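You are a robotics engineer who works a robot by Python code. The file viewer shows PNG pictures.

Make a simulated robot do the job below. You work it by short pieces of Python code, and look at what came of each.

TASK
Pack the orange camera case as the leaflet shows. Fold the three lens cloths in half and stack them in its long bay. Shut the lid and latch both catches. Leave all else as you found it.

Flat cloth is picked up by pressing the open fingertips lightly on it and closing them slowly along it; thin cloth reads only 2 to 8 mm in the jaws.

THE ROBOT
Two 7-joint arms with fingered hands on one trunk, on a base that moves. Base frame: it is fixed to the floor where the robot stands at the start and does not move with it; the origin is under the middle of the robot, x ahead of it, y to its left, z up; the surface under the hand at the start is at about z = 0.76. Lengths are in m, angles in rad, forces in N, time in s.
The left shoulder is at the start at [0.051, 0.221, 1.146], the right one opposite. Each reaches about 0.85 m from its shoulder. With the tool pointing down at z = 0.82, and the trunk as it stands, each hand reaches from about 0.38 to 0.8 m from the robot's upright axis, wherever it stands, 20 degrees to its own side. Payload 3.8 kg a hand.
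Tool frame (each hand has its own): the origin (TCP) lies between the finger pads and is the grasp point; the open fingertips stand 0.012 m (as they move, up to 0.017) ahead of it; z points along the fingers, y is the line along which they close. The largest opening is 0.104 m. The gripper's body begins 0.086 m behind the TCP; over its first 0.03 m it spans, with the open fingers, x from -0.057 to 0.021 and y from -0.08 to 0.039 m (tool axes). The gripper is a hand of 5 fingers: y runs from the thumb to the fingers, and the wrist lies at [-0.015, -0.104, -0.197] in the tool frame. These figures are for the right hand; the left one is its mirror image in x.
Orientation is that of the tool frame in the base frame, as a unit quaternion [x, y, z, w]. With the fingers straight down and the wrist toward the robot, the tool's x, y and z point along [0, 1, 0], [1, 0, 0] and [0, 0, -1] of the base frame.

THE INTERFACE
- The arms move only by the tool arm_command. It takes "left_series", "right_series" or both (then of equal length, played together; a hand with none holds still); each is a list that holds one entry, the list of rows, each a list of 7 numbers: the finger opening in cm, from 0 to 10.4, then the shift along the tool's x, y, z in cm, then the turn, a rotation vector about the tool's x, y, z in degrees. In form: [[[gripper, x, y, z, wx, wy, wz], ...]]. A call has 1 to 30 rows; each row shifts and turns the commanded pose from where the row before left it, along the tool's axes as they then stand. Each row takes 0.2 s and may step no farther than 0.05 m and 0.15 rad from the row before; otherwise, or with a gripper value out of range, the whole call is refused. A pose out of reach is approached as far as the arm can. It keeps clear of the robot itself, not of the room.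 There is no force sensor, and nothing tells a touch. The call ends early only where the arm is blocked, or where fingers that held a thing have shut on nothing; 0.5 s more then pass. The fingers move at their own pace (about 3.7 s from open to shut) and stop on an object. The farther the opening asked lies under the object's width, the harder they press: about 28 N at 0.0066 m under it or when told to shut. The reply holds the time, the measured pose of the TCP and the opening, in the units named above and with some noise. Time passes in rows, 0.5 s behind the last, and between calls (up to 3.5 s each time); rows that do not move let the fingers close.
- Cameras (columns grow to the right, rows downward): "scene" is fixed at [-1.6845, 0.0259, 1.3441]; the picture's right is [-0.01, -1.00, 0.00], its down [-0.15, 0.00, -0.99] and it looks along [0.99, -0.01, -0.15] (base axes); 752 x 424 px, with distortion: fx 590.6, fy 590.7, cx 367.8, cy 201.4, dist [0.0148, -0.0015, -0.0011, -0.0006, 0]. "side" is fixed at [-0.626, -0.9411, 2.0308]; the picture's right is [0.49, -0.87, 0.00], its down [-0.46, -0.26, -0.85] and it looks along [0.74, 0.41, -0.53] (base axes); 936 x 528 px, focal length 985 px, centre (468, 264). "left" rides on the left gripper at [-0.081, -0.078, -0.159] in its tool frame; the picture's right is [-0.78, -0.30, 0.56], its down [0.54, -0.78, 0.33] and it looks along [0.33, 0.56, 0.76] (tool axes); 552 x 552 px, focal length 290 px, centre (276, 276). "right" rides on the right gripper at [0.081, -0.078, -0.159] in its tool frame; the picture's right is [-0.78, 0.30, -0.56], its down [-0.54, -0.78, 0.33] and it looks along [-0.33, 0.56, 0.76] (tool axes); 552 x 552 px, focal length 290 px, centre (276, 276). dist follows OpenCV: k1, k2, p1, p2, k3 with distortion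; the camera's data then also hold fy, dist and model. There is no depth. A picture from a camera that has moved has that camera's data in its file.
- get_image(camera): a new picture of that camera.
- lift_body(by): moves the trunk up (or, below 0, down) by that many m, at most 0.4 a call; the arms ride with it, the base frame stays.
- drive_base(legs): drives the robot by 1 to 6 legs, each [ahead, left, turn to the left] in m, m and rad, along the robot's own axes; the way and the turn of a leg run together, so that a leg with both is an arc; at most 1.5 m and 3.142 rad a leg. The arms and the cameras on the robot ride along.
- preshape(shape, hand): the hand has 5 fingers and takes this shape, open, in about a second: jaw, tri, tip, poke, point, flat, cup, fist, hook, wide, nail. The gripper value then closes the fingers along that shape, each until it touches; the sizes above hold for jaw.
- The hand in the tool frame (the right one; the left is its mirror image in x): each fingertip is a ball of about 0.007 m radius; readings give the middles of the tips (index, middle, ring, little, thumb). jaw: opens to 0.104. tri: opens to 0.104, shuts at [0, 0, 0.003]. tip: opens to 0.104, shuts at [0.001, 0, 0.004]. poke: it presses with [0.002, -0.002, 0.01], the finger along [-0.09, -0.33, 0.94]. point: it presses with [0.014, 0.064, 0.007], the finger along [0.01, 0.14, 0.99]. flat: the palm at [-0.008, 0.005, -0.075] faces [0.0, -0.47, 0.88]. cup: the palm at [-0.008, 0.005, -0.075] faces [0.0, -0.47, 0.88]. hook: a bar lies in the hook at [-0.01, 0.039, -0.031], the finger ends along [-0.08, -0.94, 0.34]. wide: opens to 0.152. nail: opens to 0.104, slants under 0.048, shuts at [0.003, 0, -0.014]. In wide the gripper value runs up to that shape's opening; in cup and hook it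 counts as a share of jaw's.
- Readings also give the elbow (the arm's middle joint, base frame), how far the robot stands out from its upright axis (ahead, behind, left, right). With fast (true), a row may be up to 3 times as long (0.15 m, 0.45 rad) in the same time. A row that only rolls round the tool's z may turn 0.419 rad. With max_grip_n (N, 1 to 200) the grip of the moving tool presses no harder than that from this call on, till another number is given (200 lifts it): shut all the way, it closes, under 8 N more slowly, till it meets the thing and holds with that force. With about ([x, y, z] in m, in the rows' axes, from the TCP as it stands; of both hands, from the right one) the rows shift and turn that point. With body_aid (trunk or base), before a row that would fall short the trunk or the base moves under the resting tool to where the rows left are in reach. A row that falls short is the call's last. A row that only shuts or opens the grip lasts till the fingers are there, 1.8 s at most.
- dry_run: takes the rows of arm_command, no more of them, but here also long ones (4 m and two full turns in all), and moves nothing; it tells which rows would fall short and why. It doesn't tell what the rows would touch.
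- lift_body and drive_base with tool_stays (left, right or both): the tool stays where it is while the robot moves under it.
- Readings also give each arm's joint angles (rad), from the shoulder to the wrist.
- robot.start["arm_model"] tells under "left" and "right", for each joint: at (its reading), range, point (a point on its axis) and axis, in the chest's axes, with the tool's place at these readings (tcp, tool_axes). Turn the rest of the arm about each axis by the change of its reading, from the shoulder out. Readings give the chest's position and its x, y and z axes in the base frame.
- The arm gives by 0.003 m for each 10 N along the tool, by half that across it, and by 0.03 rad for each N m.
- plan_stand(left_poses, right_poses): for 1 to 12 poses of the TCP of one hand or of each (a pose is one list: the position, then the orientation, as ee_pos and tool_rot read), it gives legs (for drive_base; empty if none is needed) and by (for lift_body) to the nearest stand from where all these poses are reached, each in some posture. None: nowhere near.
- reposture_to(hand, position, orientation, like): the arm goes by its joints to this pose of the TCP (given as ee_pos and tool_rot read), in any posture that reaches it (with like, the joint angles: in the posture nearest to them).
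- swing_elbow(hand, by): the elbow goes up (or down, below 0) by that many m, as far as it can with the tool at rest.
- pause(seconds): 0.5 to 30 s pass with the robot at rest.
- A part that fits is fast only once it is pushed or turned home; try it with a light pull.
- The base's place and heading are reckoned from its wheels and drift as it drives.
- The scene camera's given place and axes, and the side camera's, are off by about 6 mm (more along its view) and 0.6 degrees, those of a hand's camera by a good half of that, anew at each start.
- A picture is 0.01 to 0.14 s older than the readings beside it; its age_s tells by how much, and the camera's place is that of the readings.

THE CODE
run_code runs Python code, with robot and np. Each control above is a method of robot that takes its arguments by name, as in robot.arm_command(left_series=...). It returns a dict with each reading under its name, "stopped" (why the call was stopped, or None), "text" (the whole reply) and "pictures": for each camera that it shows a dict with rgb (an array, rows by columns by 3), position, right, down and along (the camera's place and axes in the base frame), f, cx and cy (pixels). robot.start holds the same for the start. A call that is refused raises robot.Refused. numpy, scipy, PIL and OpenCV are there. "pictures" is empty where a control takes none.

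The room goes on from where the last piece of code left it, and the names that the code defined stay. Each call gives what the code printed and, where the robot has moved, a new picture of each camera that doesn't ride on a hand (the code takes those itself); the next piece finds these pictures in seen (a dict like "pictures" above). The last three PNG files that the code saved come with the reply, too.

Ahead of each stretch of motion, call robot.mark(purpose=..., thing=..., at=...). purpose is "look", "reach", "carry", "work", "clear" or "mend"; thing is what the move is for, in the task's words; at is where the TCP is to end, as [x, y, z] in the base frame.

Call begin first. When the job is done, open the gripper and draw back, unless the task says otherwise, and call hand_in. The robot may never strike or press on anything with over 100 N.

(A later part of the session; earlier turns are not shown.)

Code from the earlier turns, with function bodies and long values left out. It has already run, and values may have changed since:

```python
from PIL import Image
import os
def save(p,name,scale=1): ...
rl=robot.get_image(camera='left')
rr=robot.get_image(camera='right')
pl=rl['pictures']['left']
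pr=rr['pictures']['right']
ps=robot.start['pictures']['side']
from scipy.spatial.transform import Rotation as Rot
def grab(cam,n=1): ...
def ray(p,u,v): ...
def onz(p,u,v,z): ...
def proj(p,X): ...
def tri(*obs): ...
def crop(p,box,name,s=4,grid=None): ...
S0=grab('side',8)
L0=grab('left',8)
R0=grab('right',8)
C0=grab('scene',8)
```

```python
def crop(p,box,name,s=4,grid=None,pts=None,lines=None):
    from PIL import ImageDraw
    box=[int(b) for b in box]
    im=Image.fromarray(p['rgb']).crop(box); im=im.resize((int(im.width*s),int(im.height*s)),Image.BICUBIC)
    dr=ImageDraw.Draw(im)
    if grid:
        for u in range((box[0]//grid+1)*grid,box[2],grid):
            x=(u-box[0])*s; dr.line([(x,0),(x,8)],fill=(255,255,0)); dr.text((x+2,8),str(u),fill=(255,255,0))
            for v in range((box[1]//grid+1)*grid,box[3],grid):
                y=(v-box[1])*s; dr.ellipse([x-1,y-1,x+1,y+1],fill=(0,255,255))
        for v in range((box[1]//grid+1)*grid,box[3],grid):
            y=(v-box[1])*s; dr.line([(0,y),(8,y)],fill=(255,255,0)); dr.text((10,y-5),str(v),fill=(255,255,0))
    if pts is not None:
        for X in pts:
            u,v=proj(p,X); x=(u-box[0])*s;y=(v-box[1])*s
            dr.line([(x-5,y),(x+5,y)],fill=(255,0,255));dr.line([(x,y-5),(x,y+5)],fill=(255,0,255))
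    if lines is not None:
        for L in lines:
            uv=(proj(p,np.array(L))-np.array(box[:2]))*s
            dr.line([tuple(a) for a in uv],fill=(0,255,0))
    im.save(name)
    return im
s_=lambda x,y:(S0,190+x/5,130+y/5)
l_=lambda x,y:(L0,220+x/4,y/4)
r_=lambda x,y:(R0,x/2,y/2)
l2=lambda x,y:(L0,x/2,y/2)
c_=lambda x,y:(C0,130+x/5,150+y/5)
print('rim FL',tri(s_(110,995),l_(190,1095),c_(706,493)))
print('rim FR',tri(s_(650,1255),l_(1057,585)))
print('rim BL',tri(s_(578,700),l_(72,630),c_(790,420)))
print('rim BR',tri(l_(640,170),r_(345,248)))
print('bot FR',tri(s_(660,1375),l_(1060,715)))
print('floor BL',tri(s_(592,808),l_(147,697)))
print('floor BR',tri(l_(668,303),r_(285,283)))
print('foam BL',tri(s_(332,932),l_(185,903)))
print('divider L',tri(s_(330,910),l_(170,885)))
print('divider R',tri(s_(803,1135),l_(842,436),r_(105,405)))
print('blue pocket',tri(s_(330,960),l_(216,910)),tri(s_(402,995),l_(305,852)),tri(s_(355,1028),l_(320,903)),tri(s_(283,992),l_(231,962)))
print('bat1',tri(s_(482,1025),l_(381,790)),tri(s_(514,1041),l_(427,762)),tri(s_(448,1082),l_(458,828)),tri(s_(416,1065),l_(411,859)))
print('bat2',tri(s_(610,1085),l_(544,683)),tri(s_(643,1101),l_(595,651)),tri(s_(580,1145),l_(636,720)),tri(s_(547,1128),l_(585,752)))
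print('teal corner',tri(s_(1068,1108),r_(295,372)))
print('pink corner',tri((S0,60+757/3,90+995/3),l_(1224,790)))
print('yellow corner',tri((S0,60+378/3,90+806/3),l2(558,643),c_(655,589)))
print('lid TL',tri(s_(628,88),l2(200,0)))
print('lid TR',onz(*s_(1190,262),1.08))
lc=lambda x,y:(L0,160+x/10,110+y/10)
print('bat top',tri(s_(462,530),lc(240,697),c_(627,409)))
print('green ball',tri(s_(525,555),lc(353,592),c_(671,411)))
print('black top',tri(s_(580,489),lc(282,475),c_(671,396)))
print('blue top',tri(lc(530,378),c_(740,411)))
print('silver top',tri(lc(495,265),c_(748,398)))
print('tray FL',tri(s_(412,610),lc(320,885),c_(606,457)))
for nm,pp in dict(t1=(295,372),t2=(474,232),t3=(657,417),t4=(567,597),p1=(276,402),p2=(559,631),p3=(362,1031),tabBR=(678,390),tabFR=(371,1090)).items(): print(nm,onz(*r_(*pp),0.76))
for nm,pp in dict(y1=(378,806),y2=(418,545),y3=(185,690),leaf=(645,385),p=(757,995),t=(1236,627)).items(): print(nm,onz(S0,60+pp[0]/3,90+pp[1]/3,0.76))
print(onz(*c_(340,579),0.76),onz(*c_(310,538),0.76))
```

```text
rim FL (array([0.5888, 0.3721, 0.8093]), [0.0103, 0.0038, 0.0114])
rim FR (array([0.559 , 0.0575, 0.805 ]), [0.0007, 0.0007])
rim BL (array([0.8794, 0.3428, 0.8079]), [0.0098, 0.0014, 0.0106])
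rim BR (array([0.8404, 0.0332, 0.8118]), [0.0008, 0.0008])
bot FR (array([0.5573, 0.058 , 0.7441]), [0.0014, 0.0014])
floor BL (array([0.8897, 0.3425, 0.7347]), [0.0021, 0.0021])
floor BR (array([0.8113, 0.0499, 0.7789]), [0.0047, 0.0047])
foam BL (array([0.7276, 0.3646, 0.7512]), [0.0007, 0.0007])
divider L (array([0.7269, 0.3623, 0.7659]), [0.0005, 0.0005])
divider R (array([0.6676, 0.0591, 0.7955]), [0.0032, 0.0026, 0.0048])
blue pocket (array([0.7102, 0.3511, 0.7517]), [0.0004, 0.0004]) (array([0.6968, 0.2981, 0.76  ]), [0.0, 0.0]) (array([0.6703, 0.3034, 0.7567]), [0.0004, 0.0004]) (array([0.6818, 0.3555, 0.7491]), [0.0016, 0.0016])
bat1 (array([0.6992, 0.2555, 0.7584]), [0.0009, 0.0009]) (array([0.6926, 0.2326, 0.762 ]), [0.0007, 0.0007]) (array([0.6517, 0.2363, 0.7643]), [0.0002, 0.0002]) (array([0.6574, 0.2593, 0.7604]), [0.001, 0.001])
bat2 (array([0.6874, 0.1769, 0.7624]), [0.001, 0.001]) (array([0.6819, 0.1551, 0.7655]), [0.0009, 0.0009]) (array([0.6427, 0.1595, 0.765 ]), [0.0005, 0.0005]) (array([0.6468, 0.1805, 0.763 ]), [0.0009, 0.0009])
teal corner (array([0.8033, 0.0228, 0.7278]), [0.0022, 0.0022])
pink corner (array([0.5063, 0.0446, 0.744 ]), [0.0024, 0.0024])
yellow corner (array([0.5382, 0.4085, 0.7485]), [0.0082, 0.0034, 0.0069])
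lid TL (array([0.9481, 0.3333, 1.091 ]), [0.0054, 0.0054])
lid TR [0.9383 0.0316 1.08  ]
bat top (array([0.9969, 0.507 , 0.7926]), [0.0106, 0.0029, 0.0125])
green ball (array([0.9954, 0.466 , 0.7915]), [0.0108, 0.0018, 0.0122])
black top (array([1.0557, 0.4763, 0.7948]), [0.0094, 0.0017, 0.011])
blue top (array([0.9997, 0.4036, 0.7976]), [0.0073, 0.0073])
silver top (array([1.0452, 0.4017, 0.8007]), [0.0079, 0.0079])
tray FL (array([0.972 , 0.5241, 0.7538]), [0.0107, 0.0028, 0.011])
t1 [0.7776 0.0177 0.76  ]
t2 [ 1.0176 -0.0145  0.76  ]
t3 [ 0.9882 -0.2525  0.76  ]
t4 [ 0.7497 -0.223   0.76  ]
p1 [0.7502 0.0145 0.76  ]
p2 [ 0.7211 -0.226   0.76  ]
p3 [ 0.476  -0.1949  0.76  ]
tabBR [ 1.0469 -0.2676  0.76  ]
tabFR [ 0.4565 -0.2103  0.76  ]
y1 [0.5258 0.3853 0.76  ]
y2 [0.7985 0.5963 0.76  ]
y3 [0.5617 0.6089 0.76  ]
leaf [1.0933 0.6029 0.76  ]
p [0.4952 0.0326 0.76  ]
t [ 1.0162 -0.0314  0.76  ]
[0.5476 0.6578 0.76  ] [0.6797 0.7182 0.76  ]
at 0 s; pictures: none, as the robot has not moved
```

```python
AM=robot.start['arm_model']
from scipy.optimize import least_squares
ST=dict(robot.start)
def chestT(st=None):
    st=st or ST
    return np.array(st['chest position']),np.array(st['chest axes']).T
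def fk(hand,q,chest=None):
    m=AM[hand]; cp,cR=chest or chestT()
    R=np.eye(3);t=np.zeros(3);pts=[];axs=[]
    for i in range(7):
        a=np.array(m['axis'][i]);a=a/np.linalg.norm(a);p=np.array(m['point'][i])
        pts.append(R@p+t);axs.append(R@a)
        Ri=Rot.from_rotvec(a*(q[i]-m['at'][i])).as_matrix()
        t=t+R@(p-Ri@p);R=R@Ri
    tcp=R@np.array(m['tcp'])+t; Rt=R@np.array(m['tool_axes']).T
    return cp+cR@tcp,cR@Rt,np.array([cp+cR@p for p in pts]),np.array([cR@a for a in axs])
for h in ['left','right']:
    p,R,pts,axs=fk(h,ST[h+'_joint angles']); print(p,ST[h+'_ee_pos'],Rot.from_matrix(R).as_quat()); print(pts); print('in tool',(pts-p)@R,axs[4:]@R)
R0t=np.array([[0,1,0],[1,0,0],[0,0,-1.]])
def TR(yaw=0,pitch=0,roll=0):
    # yaw about base z (deg); pitch>0 tilts fingers toward tool +y ; roll>0 tilts fingers toward tool +x
    return Rot.from_euler('z',yaw,degrees=True).as_matrix()@R0t@Rot.from_euler('x',-pitch,degrees=True).as_matrix()@Rot.from_euler('y',roll,degrees=True).as_matrix()
def pose(p,R): return [float(x) for x in p]+[float(x) for x in Rot.from_matrix(R).as_quat()]
P=[pose([1.0,0.40,0.79],TR(-30)),pose([1.05,0.476,0.79],TR(-7)),pose([1.04,0.31,0.79],TR(-70)),pose([0.69,0.33,0.79],TR(-7)),pose([0.60,0.10,0.79],TR(-7))]
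for sub in [P[:1],P[:2],P[:3],P,P[3:]]:
    r=robot.plan_stand(left_poses=sub); print(r['text'] if r else r)
```

```text
[0.4077 0.2958 0.9872] [0.4081, 0.2959, 0.9867] [ 0.7089  0.7053 -0.004  -0.0011]
[[0.0507 0.152  1.1464]
 [0.0507 0.221  1.1464]
 [0.0569 0.2877 1.0899]
 [0.099  0.4483 0.967 ]
 [0.1801 0.4173 1.033 ]
 [0.3048 0.3122 1.1851]
 [0.3375 0.3118 1.141 ]]
in tool [[-0.1463 -0.3573 -0.156 ]
 [-0.0773 -0.3577 -0.1563]
 [-0.0103 -0.3515 -0.1002]
 [ 0.151  -0.3094  0.0217]
 [ 0.1201 -0.2286 -0.0446]
 [ 0.0151 -0.1044 -0.1973]
 [ 0.015  -0.0713 -0.1533]] [[ 0.4711 -0.5566  0.6843]
 [-0.8762 -0.3849  0.2901]
 [ 0.     -0.6018 -0.7986]]
[ 0.605  -0.1293  0.9435] [0.6051, -0.1294, 0.9433] [ 0.7071  0.7071 -0.0045 -0.0002]
[[ 0.0507 -0.1522  1.1464]
 [ 0.0507 -0.2212  1.1464]
 [ 0.1097 -0.2462  1.0866]
 [ 0.2685 -0.2915  0.9627]
 [ 0.3583 -0.2487  1.0075]
 [ 0.5019 -0.1431  1.1415]
 [ 0.5347 -0.1434  1.0974]]
in tool [[-0.0241 -0.5556 -0.199 ]
 [-0.0931 -0.5556 -0.1986]
 [-0.1177 -0.4962 -0.139 ]
 [-0.1623 -0.3366 -0.0159]
 [-0.1198 -0.2471 -0.0616]
 [-0.0149 -0.1044 -0.1972]
 [-0.015  -0.0713 -0.1533]] [[ 0.47    0.6395 -0.6083]
 [-0.8814  0.3772 -0.2843]
 [ 0.0001  0.6018  0.7986]]
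legs: [[0.375, 0.15, 0.0]]
by: -0.1
legs: [[0.375, 0.15, 0.0]]
by: -0.1
legs: [[0.375, 0.15, 0.0], [0.0, 0.0, -0.262]]
by: -0.1
legs: None
by: None
legs: []
by: -0.2
at 0 s; pictures: scene, side
```

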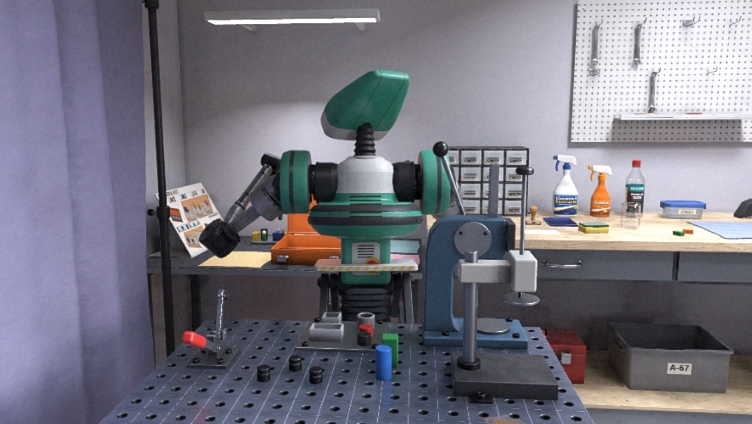

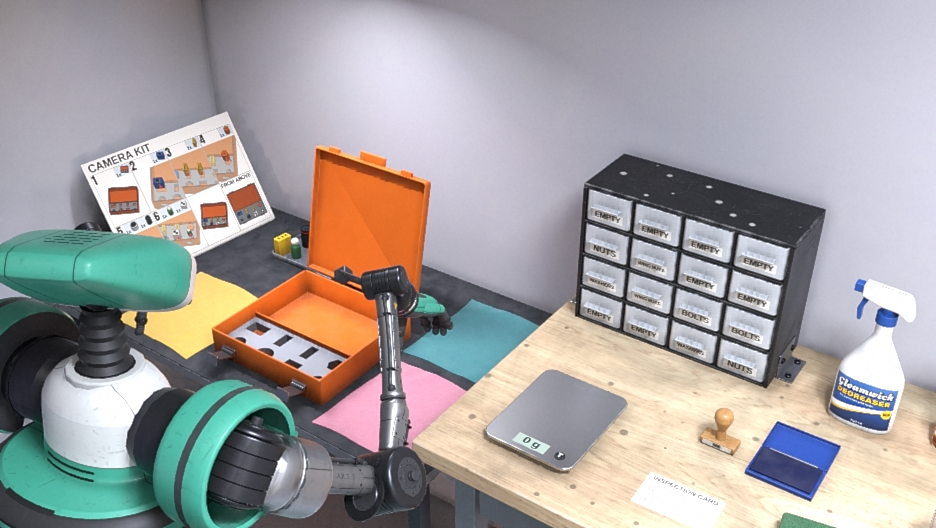

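```python
for nm,pp in dict(foot1=(782,833),foot2=(625,1030),hub=(740,1030),foot3=(780,1085),leg=(525,700),skirt=(575,900),skirt2=(615,1100)).items(): print(nm,onz(*l2(*pp),0.0))
for z in [0.1,0.2,0.3,0.4,0.5,0.7,0.9]: print(z,onz(*l2(1012,980),z),onz(*l2(1075,895),z))
for nm,pp in dict(shelf1=(442,938),shelf2=(566,985),fl=(412,1004),fl2=(550,1090)).items(): print(nm,onz(*r_(*pp),0.0),onz(*r_(*pp),0.2))
print('bench corner',tri((S0,411,443),r_(552,1100)), tri((S0,573,298),r_(803,327)))
print(onz(S0,411,443,0.9),onz(S0,573,298,0.9),onz(*r_(803,327),0.9),onz(*r_(690,770),0.9))
crop(L0,(250,330,552,552),'a.png',4)
crop(C0,(130,200,600,424),'b.png',3.5,grid=20)
im=Image.fromarray(S0['rgb']).crop((0,200,520,528)).resize((1560,984),Image.BICUBIC); im.save('c.png')
```

```text
foot1 [0.3851 0.4954 0.    ]
foot2 [0.1991 0.9105 0.    ]
hub [0.1542 0.7032 0.    ]
foot3 [0.0794 0.6745 0.    ]
leg [0.84   0.9107 0.    ]
skirt [0.4155 0.9342 0.    ]
skirt2 [0.1135 0.9707 0.    ]
0.1 [0.1405 0.2932 0.1   ] [0.2    0.1757 0.1   ]
0.2 [0.1586 0.2857 0.2   ] [0.2124 0.1795 0.2   ]
0.3 [0.1767 0.2783 0.3   ] [0.2248 0.1833 0.3   ]
0.4 [0.1947 0.2708 0.4   ] [0.2371 0.1871 0.4   ]
0.5 [0.2128 0.2634 0.5   ] [0.2495 0.1909 0.5   ]
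0.7 [0.2489 0.2485 0.7   ] [0.2743 0.1984 0.7   ]
0.9 [0.285  0.2336 0.9   ] [0.299 0.206 0.9  ]
shelf1 [ 0.5064 -0.6031  0.    ] [ 0.5105 -0.5021  0.2   ]
shelf2 [ 0.5052 -0.887   0.    ] [ 0.5095 -0.7344  0.2   ]
fl [ 0.4082 -0.5914  0.    ] [ 0.4301 -0.4924  0.2   ]
fl2 [ 0.3528 -0.9066  0.    ] [ 0.3848 -0.7505  0.2   ]
bench corner (array([ 0.4734, -0.2287,  0.8511]), [0.0185, 0.0185]) (array([ 1.0007, -0.2829,  0.8861]), [0.0258, 0.0258])
[ 0.4092 -0.2515  0.9   ] [ 0.9397 -0.3104  0.9   ] [ 1.0314 -0.2838  0.9   ] [ 0.6178 -0.2405  0.9   ]
at 0 s; pictures: a.png, b.png, c.png
```

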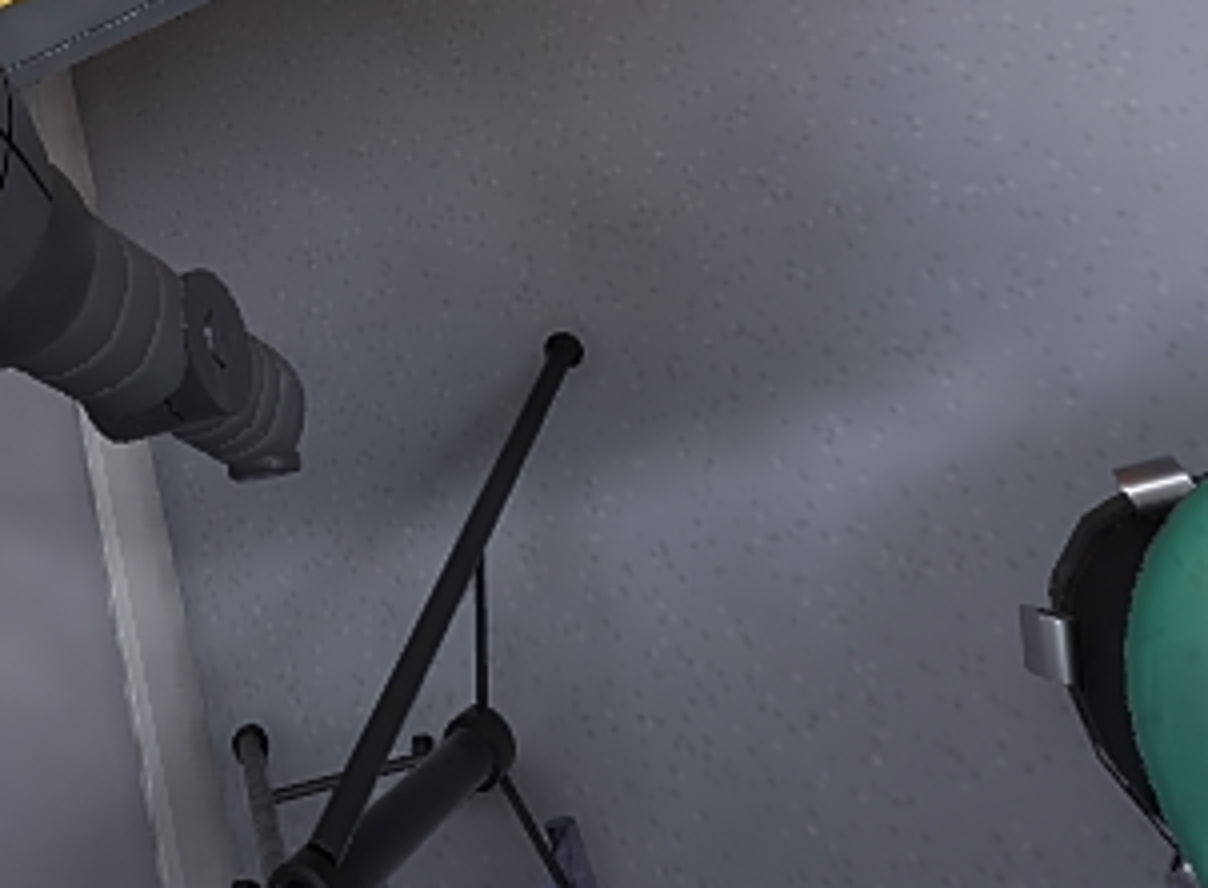

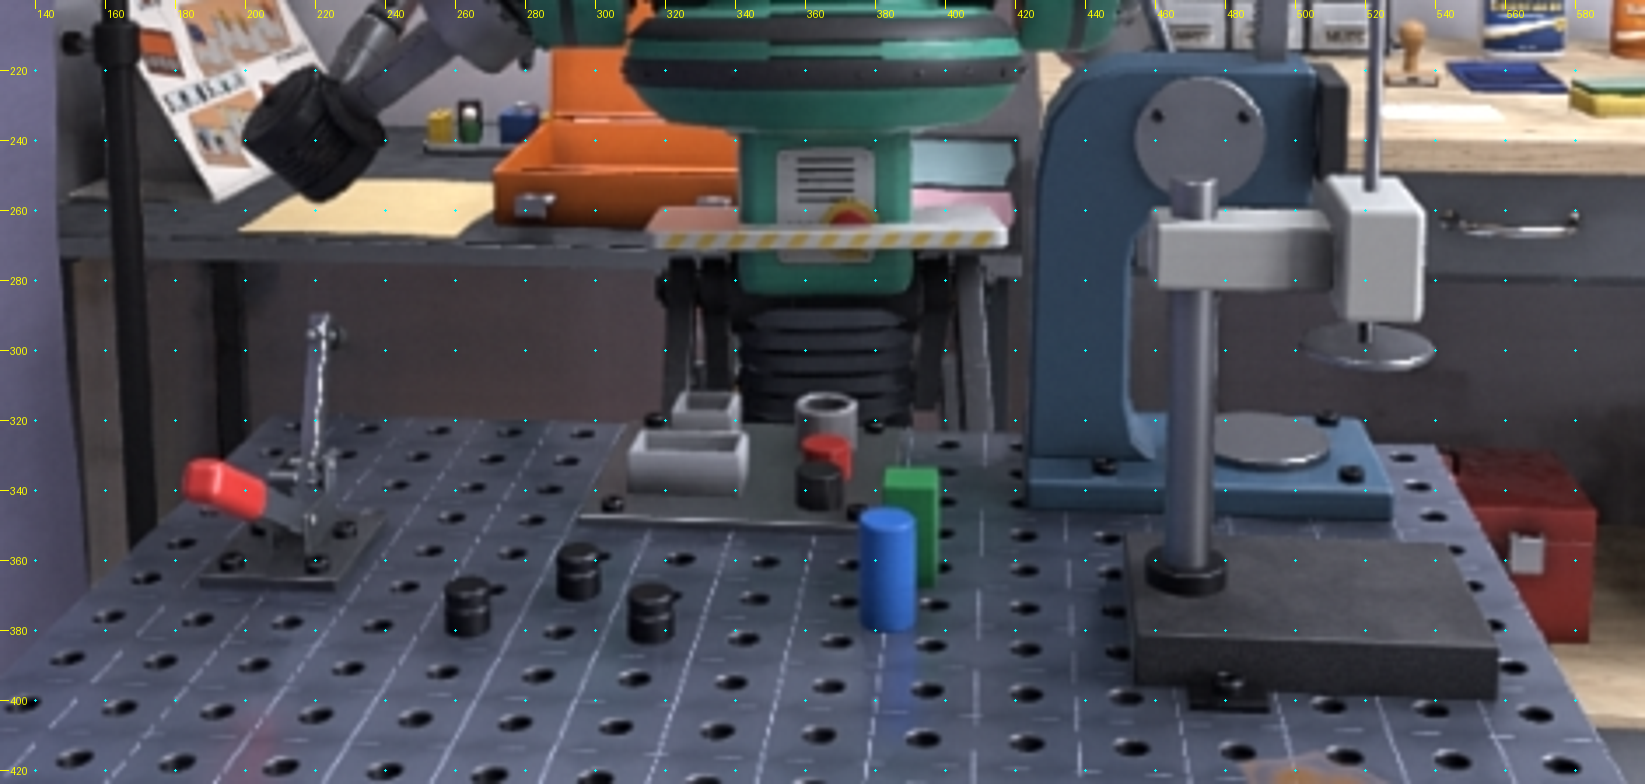

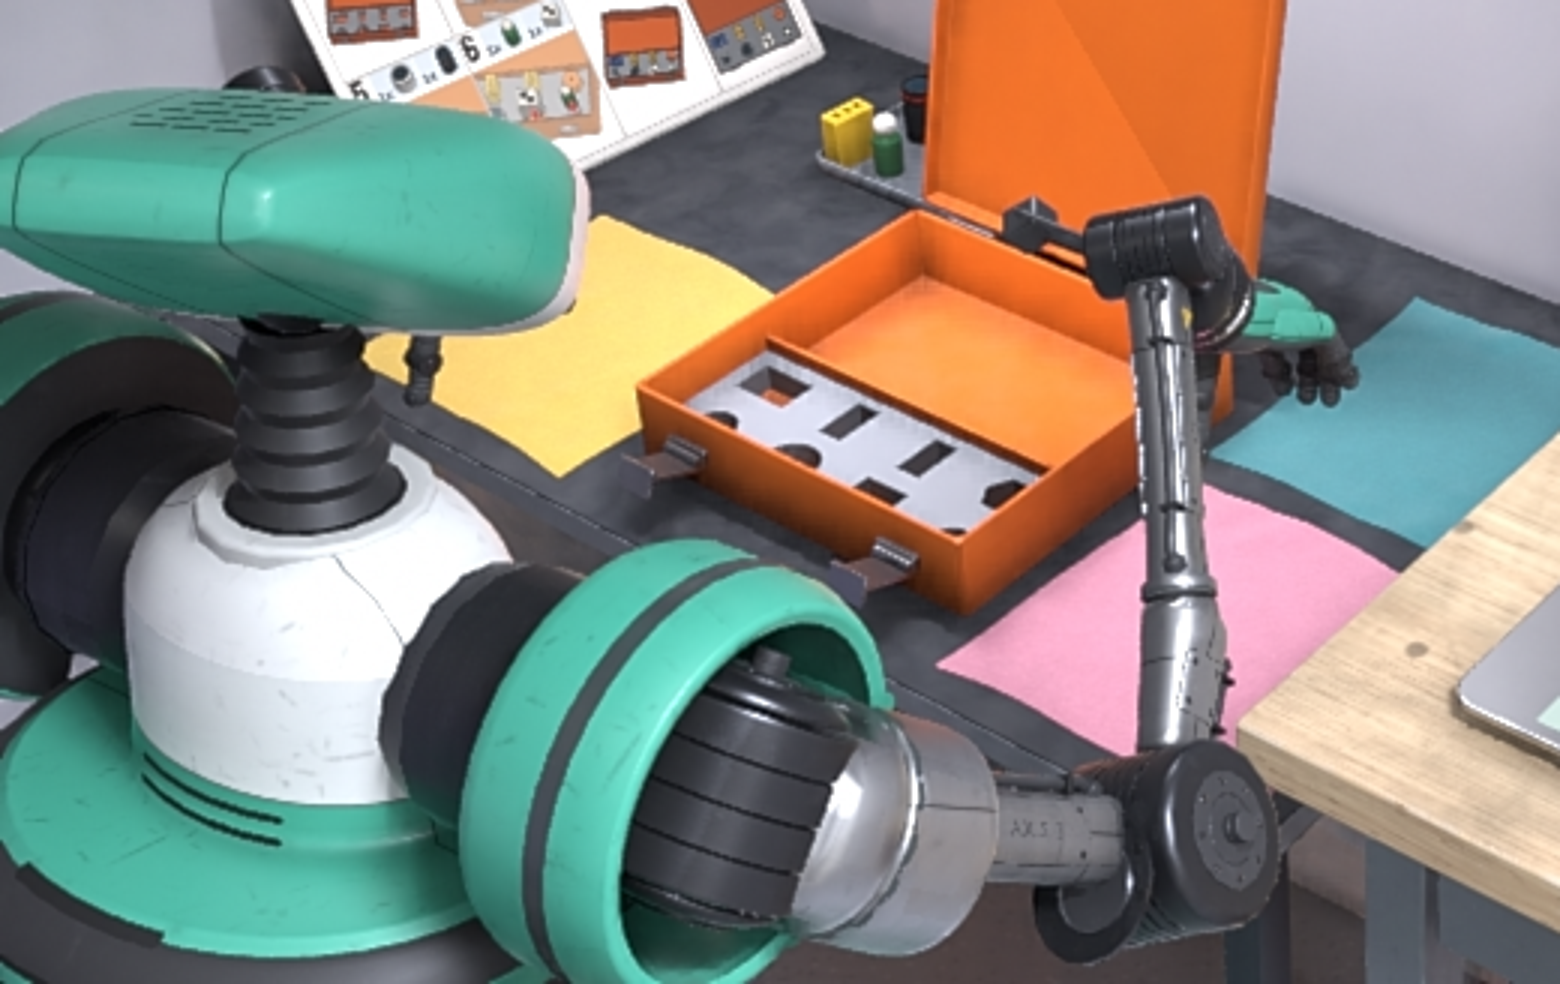

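```python
for p in [[1.1,0.4,0.79],[1.15,0.4,0.79],[1.2,0.3,0.79],[1.3,0.3,0.9],[1.5,0.3,0.9],[1.0,0.7,0.8],[1.0,0.0,0.8]]:
    r=robot.plan_stand(left_poses=[pose(p,TR(-7))]); print(p,r['text'].replace('\n',' '))
def ik(hand,p,R,q0,chest=None,wq=1e-3,margin=0.03):
    rng=np.array(AM[hand]['range']); lo=rng[:,0]+margin;hi=rng[:,1]-margin
    q0=np.clip(q0,lo+1e-4,hi-1e-4)
    def f(q):
        a,b,_,_=fk(hand,q,chest)
        return np.r_[a-p,0.2*Rot.from_matrix(b@R.T).as_rotvec(),wq*(q-q0)]
    r=least_squares(f,q0,bounds=(lo,hi),max_nfev=60)
    return r.x,np.linalg.norm(r.fun[:6])
def chest_at(x,y,h,z=1.1518,pitch=0.142,dx=0.0114):
    Rz=Rot.from_euler('z',h,degrees=True).as_matrix()
    return np.array([x,y,0])+Rz@np.array([dx,0,z]),Rz@Rot.from_euler('y',pitch).as_matrix()
r=robot.dry_run(left_series=[[[10.4,0,30,0,0,0,0]]]); print(r['text'])
r=robot.dry_run(left_series=[[[10.4,0,45,10,0,0,0]]]); print(r['text'])
```

```text
[1.1, 0.4, 0.79] legs: [[0.375, 0.15, 0.0], [0.0, 0.0, -0.262]] by: -0.1
[1.15, 0.4, 0.79] legs: [[0.375, 0.15, 0.0], [0.0, 0.0, -0.262]] by: -0.1
[1.2, 0.3, 0.79] legs: [[0.375, 0.15, 0.0], [0.0, 0.0, -0.262]] by: -0.1
[1.3, 0.3, 0.9] legs: None by: None
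[1.5, 0.3, 0.9] legs: None by: None
[1.0, 0.7, 0.8] legs: [[0.375, 0.15, 0.0], [0.0, 0.0, -0.262]] by: -0.1
[1.0, 0.0, 0.8] legs: [[0.225, 0.0, 0.0], [0.0, 0.0, -0.524]] by: -0.1
every row is in reach
left fingertips at the last pose, as now bent (base frame): [[0.766, 0.288, 0.981], [0.767, 0.305, 0.98], [0.768, 0.322, 0.984], [0.765, 0.337, 1.003], [0.649, 0.294, 0.983]]
left hand would fall short: row 1 (row 1: the arm is stretched; short by 0.091 m and 0.0 rad; no clear posture reaches the last pose from here; it does with the base 0.1 m ahead and 0.0 to the left and the trunk moved by -0.15; with body_aid the robot looks for a place from which the rows are in reach)
left fingertips at the last pose, as now bent (base frame): [[0.915, 0.287, 0.88], [0.916, 0.304, 0.879], [0.917, 0.321, 0.883], [0.914, 0.336, 0.902], [0.798, 0.293, 0.882]]
at 0 s; pictures: scene, side
```

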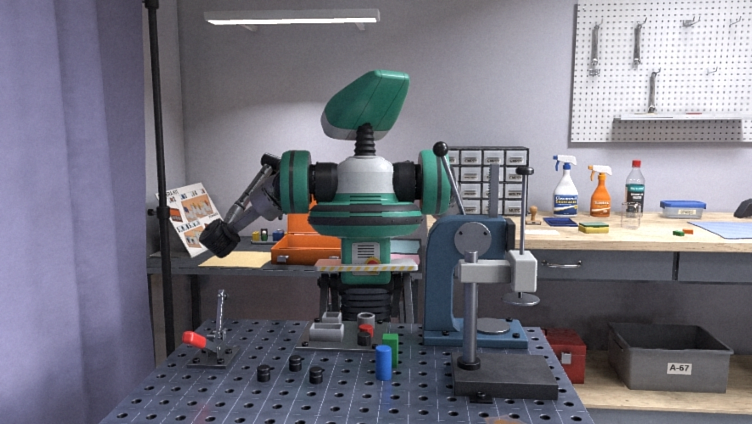

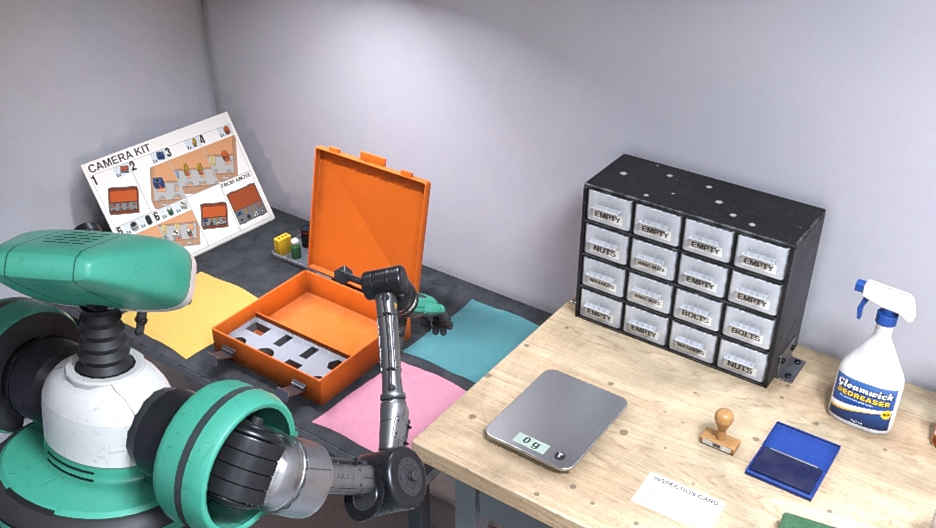

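```python
print('blue top',[onz(*lc(*p),0.795) for p in [(460,400),(603,290),(602,388),(465,470)]])
print('bat top',[onz(*lc(*p),0.795) for p in [(213,652),(272,620),(272,738),(210,775)]])
print('bench', tri((S0,411,443),(C0,427,251)), tri((S0,723,415),(C0,534,209.5)))
crop(C0,(400,140,752,300),'a.png',4.5,grid=20)
q0=np.array(ST['left_joint angles'])
tg={'blue':(0.995,0.39,0.785),'hidF':(0.985,0.30,0.785),'hidB':(1.035,0.30,0.785),'black':(1.05,0.46,0.785),'pkBL':(0.685,0.32,0.79),'pkFL':(0.62,0.33,0.79),'pkFR':(0.60,0.10,0.79),'pkBR':(0.65,0.10,0.79)}
import time
t0=time.time()
for stand in [(0.27,0.14,-35),(0.30,0.14,-40),(0.30,0.14,-55),(0.33,0.14,-25)]:
    ch=chest_at(*stand); print(stand,'shoulder',fk('left',q0,ch)[2][1])
    for nm,p in tg.items():
        out=[]
        for yaw in [20,-7,-35,-65,-97,-120]:
            q,e=ik('left',np.array(p),TR(yaw),np.array([0.8,0.6,0,1.5,0.3,-1.4,0.3]),ch)
            out.append('%d:%.3f'%(yaw,e))
        print('  ',nm,out)
print(time.time()-t0)
```

```text
blue top [array([1.0158, 0.4171, 0.795 ]), array([1.006 , 0.3707, 0.795 ]), array([0.974 , 0.3799, 0.795 ]), array([0.9901, 0.4217, 0.795 ])]
bat top [array([1.0115, 0.5084, 0.795 ]), array([1.0025, 0.488 , 0.795 ]), array([0.9619, 0.4961, 0.795 ]), array([0.9692, 0.5173, 0.795 ])]
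bench (array([ 0.4632, -0.2171,  0.8383]), [0.003, 0.003]) (array([ 0.6854, -0.6882,  0.9494]), [0.0105, 0.0105])
(0.27, 0.14, -35) shoulder [0.4383 0.2919 1.1464]
   blue ['20:0.000', '-7:0.000', '-35:0.000', '-65:0.000', '-97:0.011', '-120:0.030']
   hidF ['20:0.000', '-7:0.000', '-35:0.000', '-65:0.000', '-97:0.000', '-120:0.011']
   hidB ['20:0.000', '-7:0.000', '-35:0.000', '-65:0.000', '-97:0.021', '-120:0.043']
   black ['20:0.000', '-7:0.000', '-35:0.000', '-65:0.026', '-97:0.060', '-120:0.079']
   pkBL ['20:0.042', '-7:0.032', '-35:0.004', '-65:0.000', '-97:0.000', '-120:0.000']
   pkFL ['20:0.080', '-7:0.057', '-35:0.028', '-65:0.000', '-97:0.000', '-120:0.000']
   pkFR ['20:0.000', '-7:0.018', '-35:0.039', '-65:0.029', '-97:0.000', '-120:0.000']
   pkBR ['20:0.000', '-7:0.004', '-35:0.017', '-65:0.001', '-97:0.000', '-120:0.000']
(0.3, 0.14, -40) shoulder [0.4809 0.2767 1.1464]
   blue ['20:0.000', '-7:0.000', '-35:0.000', '-65:0.000', '-97:0.000', '-120:0.007']
   hidF ['20:0.000', '-7:0.000', '-35:0.000', '-65:0.000', '-97:0.000', '-120:0.000']
   hidB ['20:0.000', '-7:0.000', '-35:0.000', '-65:0.000', '-97:0.000', '-120:0.018']
   black ['20:0.000', '-7:0.000', '-35:0.000', '-65:0.005', '-97:0.039', '-120:0.056']
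   pkBL ['20:0.068', '-7:0.047', '-35:0.018', '-65:0.000', '-97:0.000', '-120:0.000']
   pkFL ['20:0.081', '-7:0.059', '-35:0.033', '-65:0.008', '-97:0.000', '-120:0.000']
   pkFR ['20:0.003', '-7:0.031', '-35:0.059', '-65:0.055', '-97:0.022', '-120:0.000']
   pkBR ['20:0.000', '-7:0.025', '-35:0.045', '-65:0.029', '-97:0.000', '-120:0.000']
(0.3, 0.14, -55) shoulder [0.5101 0.2252 1.1464]
   blue ['20:0.000', '-7:0.000', '-35:0.000', '-65:0.000', '-97:0.000', '-120:0.002']
   hidF ['20:0.000', '-7:0.000', '-35:0.000', '-65:0.000', '-97:0.000', '-120:0.000']
   hidB ['20:0.000', '-7:0.000', '-35:0.000', '-65:0.000', '-97:0.000', '-120:0.006']
   black ['20:0.000', '-7:0.000', '-35:0.000', '-65:0.006', '-97:0.038', '-120:0.054']
   pkBL ['20:0.062', '-7:0.035', '-35:0.006', '-65:0.000', '-97:0.000', '-120:0.000']
   pkFL ['20:0.068', '-7:0.037', '-35:0.013', '-65:0.000', '-97:0.000', '-120:0.000']
   pkFR ['20:0.040', '-7:0.055', '-35:0.080', '-65:0.074', '-97:0.044', '-120:0.023']
   pkBR ['20:0.029', '-7:0.057', '-35:0.079', '-65:0.052', '-97:0.019', '-120:0.000']
(0.33, 0.14, -25) shoulder [0.4694 0.3189 1.1464]
   blue ['20:0.000', '-7:0.000', '-35:0.000', '-65:0.000', '-97:0.000', '-120:0.006']
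   hidF ['20:0.000', '-7:0.000', '-35:0.000', '-65:0.000', '-97:0.000', '-120:0.000']
   hidB ['20:0.000', '-7:0.000', '-35:0.000', '-65:0.000', '-97:0.000', '-120:0.021']
   black ['20:0.000', '-7:0.000', '-35:0.000', '-65:0.000', '-97:0.035', '-120:0.054']
   pkBL ['20:0.058', '-7:0.055', '-35:0.027', '-65:0.000', '-97:0.000', '-120:0.000']
   pkFL ['20:0.082', '-7:0.074', '-35:0.048', '-65:0.021', '-97:0.000', '-120:0.000']
   pkFR ['20:0.000', '-7:0.006', '-35:0.032', '-65:0.033', '-97:0.004', '-120:0.000']
   pkBR ['20:0.000', '-7:0.000', '-35:0.017', '-65:0.009', '-97:0.000', '-120:0.000']
9.593007326126099
at 0 s; pictures: a.png
```

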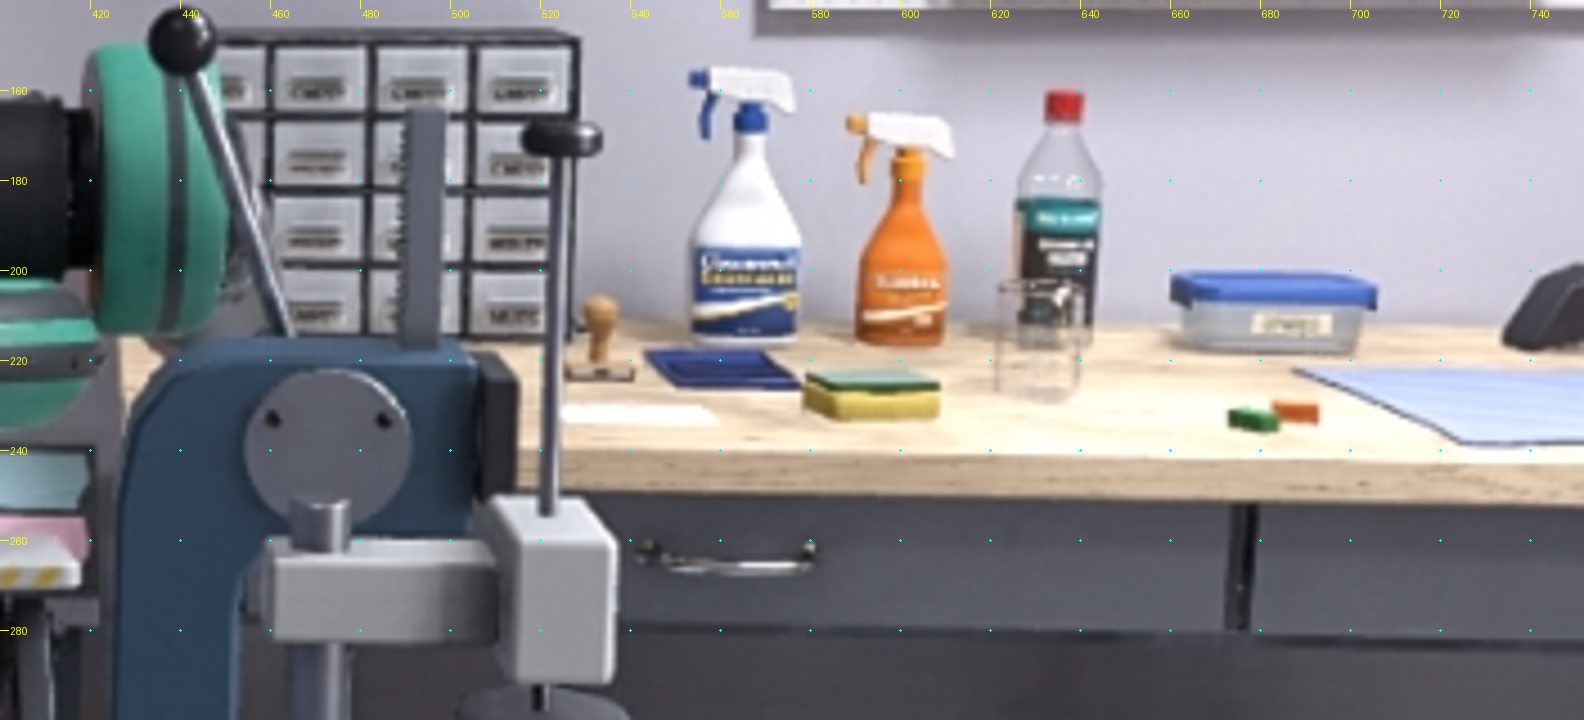

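```python
from scipy.spatial.transform import Slerp
from scipy.interpolate import PchipInterpolator, CubicSpline
def upd(r):
    for k,v in r.items():
        if k not in ('pictures','text'): ST[k]=v
    return r
def meas(h): return np.array(ST[h+'_ee_pos']),Rot.from_quat(ST[h+'_tool_rot']).as_matrix()
CMD={h:meas(h) for h in ['left','right']}; GR={'left':10.4,'right':10.4}
def sync(h): CMD[h]=meas(h)
def path(h,wps,v=0.035,w=0.11,n=None,g=None,ease=True,start=None):
    """wps: list of (pos,R); smooth path; returns list of (p,R,grip)"""
    p0,Rs=start or CMD[h]
    P=[np.array(p0)]+[np.array(a[0],float) for a in wps]; RR=[Rs]+[a[1] for a in wps]
    d=[max(np.linalg.norm(P[i+1]-P[i])/v,Rot.from_matrix(RR[i].T@RR[i+1]).magnitude()/w,1e-3) for i in range(len(wps))]
    s=np.r_[0,np.cumsum(d)]
    fp=PchipInterpolator(s,np.array(P)) if len(P)>2 else (lambda t:P[0]+(P[1]-P[0])*t/s[1])
    sl=Slerp(s,Rot.from_matrix(np.array(RR)))
    N=n or max(1,int(np.ceil(s[-1]+(1.3 if ease and s[-1]>1.5 else 0))))
    while True:
        wt=np.ones(N)
        if ease and N>=4: wt[0]=0.55;wt[-1]=0.35;wt[-2]=0.8
        t=np.minimum(np.cumsum(wt)/wt.sum()*s[-1],s[-1])
        out=[(np.array(fp(x)),sl(x).as_matrix()) for x in t]
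        pp=[(P[0],RR[0])]+out
        if n or all(np.linalg.norm(pp[i+1][0]-pp[i][0])<0.049 and Rot.from_matrix(pp[i][1].T@pp[i+1][1]).magnitude()<0.147 for i in range(N)): break
        N+=1
    gg=GR[h] if g is None else g
    return [(a,b,gg) for a,b in out]
def rows_of(h,seq):
    p,R=CMD[h];rows=[]
    for a,b,g in seq:
        rows.append([float(g)]+[float(x) for x in R.T@(a-p)*100]+[float(x) for x in Rot.from_matrix(R.T@b).as_rotvec(degrees=True)]); p,R=a,b
    return rows
def ypr(R):
    M=R0t.T@R0t
    def f(x): return Rot.from_matrix(TR(*x).T@R).as_rotvec()
    y0=np.degrees(np.arctan2(R[1,1],R[0,1]))
    return least_squares(f,[y0,0,0]).x
def report(hs=('left','right')):
    for h in hs:
        p,R=meas(h); print(h,'pos',p,'ypr',ypr(R).round(1),'err',((p-CMD[h][0])*1000).round(1),np.degrees(Rot.from_matrix(CMD[h][1].T@R).as_rotvec()).round(1),'grip',ST[h+'_grip_width'],'q',np.array(ST[h+'_joint angles']).round(2),'elbow',ST[h+'_elbow'])
    print('t',ST['time_s'],'base',ST['robot x, y, heading'],'chest',ST['chest position'],'stopped',ST['stopped'])
def run(left=None,right=None,dry=False,quiet=False,**kw):
    seqs={h:s for h,s in (('left',left),('right',right)) if s}
    N=max(len(s) for s in seqs.values())
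    for h in seqs: seqs[h]=list(seqs[h])+[seqs[h][-1]]*(N-len(seqs[h]))
    if dry:
        r=robot.dry_run(**{h+'_series':[rows_of(h,s)[:30]] for h,s in seqs.items()}); print('DRY',N,'rows:',r['text'].split('\n')[0] if 'every row' in r['text'] else r['text']); return 'every row' in r['text']
    for i in range(0,N,30):
        r=upd(robot.arm_command(**{h+'_series':[rows_of(h,s[i:i+30])] for h,s in seqs.items()},**kw))
        for h,s in seqs.items():
            CMD[h]=s[i:i+30][-1][:2]; GR[h]=s[i:i+30][-1][2]
        extra=[l for l in r['text'].split('\n') if not any(l.startswith(k) for k in ['time_s','left_','right_','trunk travel','robot x','stands out','chest '])]
        if extra: print('NOTE',extra)
        if r['stopped'] or any('short' in e for e in extra):
            print('STOPPED',r['stopped']); break
    if not quiet: report(tuple(seqs))
    return r
CAM={}
for h,p in (('left',L0),('right',R0)):
    tp,tR=meas(h); CAM[h]=((p['position']-tp)@tR,np.array([p['right'],p['down'],p['along']])@tR)
print(CAM)
def vcam(h,p,R,rgb=None):
    c,M=CAM[h]; A=M@R.T
    return dict(position=np.array(p)+R@c,right=A[0],down=A[1],along=A[2],f=290.5,cx=276.,cy=276.,rgb=rgb if rgb is not None else (L0 if h=='left' else R0)['rgb']//2)
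LF=[tri((S0,81,165),(C0,155,193))[0],tri((S0,227,111),(L0,33,165))[0],tri((S0,275,218),(L0,161,191))[0],onz(C0,192,257.5,0.745)]
print(LF)
tray=[[0.965,0.515,0.75],[1.085,0.50,0.75],[1.055,0.24,0.75],[0.935,0.255,0.75],[0.965,0.515,0.75]]
lid=[[0.878,0.343,0.81],[0.945,0.333,1.09],[0.91,0.025,1.09],[0.84,0.033,0.81]]
rim=[[0.878,0.343,0.81],[0.84,0.033,0.81],[0.556,0.06,0.81],[0.59,0.372,0.81],[0.878,0.343,0.81]]
def dens(L,n=10): return [np.array(L[i])+(np.array(L[i+1])-np.array(L[i]))*t for i in range(len(L)-1) for t in np.linspace(0,1,n)]
ims=[]
for p,y in [((0.60,0.50,0.99),0),((0.70,0.52,0.99),-10),((0.75,0.52,0.98),-25),((0.62,0.55,0.98),15)]:
    vc=vcam('left',p,TR(y)); ims.append(crop(vc,(0,0,552,552),'t.png',1,lines=[dens(LF+[LF[0]]),dens(tray),dens(lid),dens(rim)]))
Image.fromarray(np.vstack([np.hstack([np.array(i) for i in ims[:2]]),np.hstack([np.array(i) for i in ims[2:]])])).save('a.png'); os.remove('t.png')
```

```text
{'left': (array([-0.0817, -0.0794, -0.1581]), array([[-0.7768, -0.2951,  0.5562],
       [ 0.5334, -0.7778,  0.3324],
       [ 0.3345,  0.5551,  0.7616]])), 'right': (array([ 0.082 , -0.0772, -0.1586]), array([[-0.7756,  0.2978, -0.5564],
       [-0.5367, -0.7753,  0.333 ],
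       [-0.3322,  0.557 ,  0.7612]]))}
[array([0.7443, 0.872 , 1.0101]), array([1.148 , 0.7814, 1.0086]), array([1.1338, 0.6414, 0.736 ]), array([0.7421, 0.7365, 0.745 ])]
at 0 s; pictures: a.png
```

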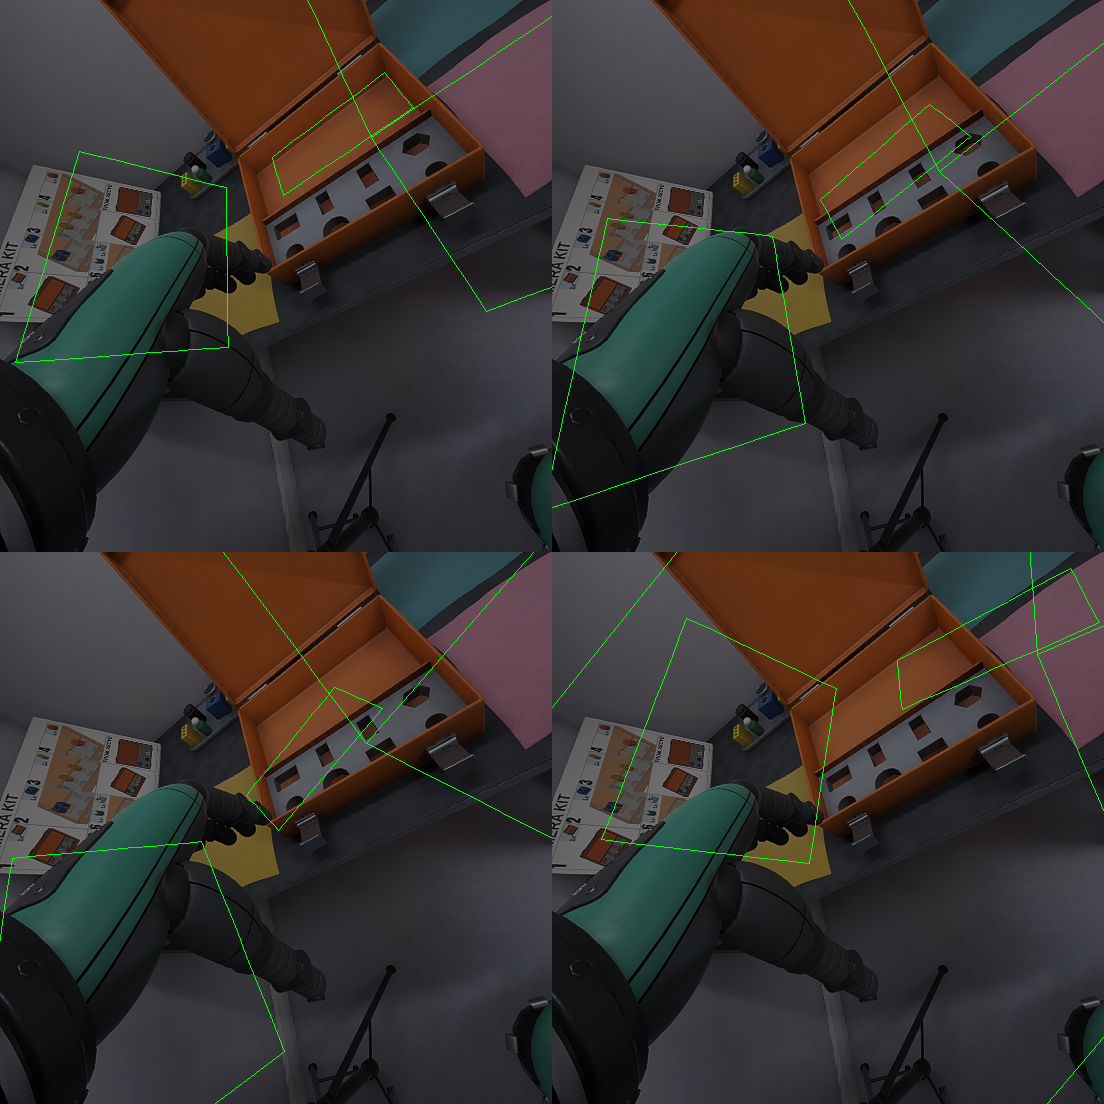

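```python
sl=path('left',[((0.63,0.53,0.98),TR(22,8))]); sr=path('right',[((0.48,-0.20,1.06),TR(0,20))],n=len(sl))
if run(sl,sr,dry=True):
    robot.mark(purpose='reach',thing='camera kit parts on the tray (reading the leaflet on the way)',at=[0.63,0.53,0.98])
    r=upd(robot.preshape(shape='tri',hand='left')); print(r['left_fingertips'],r['left_grip_width'])
    run(sl,sr)
    L1=grab('left',6); save(L1,'a.png',2.5)
```

```text
DRY 11 rows: every row is in reach
[[-0.0084, 0.0579, 0.0034], [0.0095, 0.0594, 0.0048], [0.025, -0.0084, -0.0497], [0.0366, -0.0079, -0.0557], [0.0002, -0.0589, 0.0022]] 0.102
NOTE ["left joints allow a turn about the tool's z of: [1.047, -1.571]", "right joints allow a turn about the tool's z of: [0.349, -4.014]"]
left pos [0.6294 0.5298 0.9795] ypr [21.8  7.9 -0. ] err [-0.6 -0.2 -0.5] [ 0.1 -0.1  0.2] grip 0.102 q [ 0.91  0.86 -0.15  1.31  0.62 -1.29  0.24] elbow [0.2059, 0.439, 1.028]
right pos [ 0.4796 -0.2002  1.0605] ypr [ 0.1 20.  -0.1] err [-0.4 -0.2  0.5] [ 0.  -0.1 -0.1] grip 0.1037 q [ 0.65  0.54 -0.17  2.44  0.4  -1.81  0.52] elbow [0.1999, -0.368, 0.9408]
t 3.6 base [0.0005, 0.0015, 0.004] chest [0.011, 0.0002, 1.1524] stopped None
at 4 s; pictures: scene, side, a.png
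```

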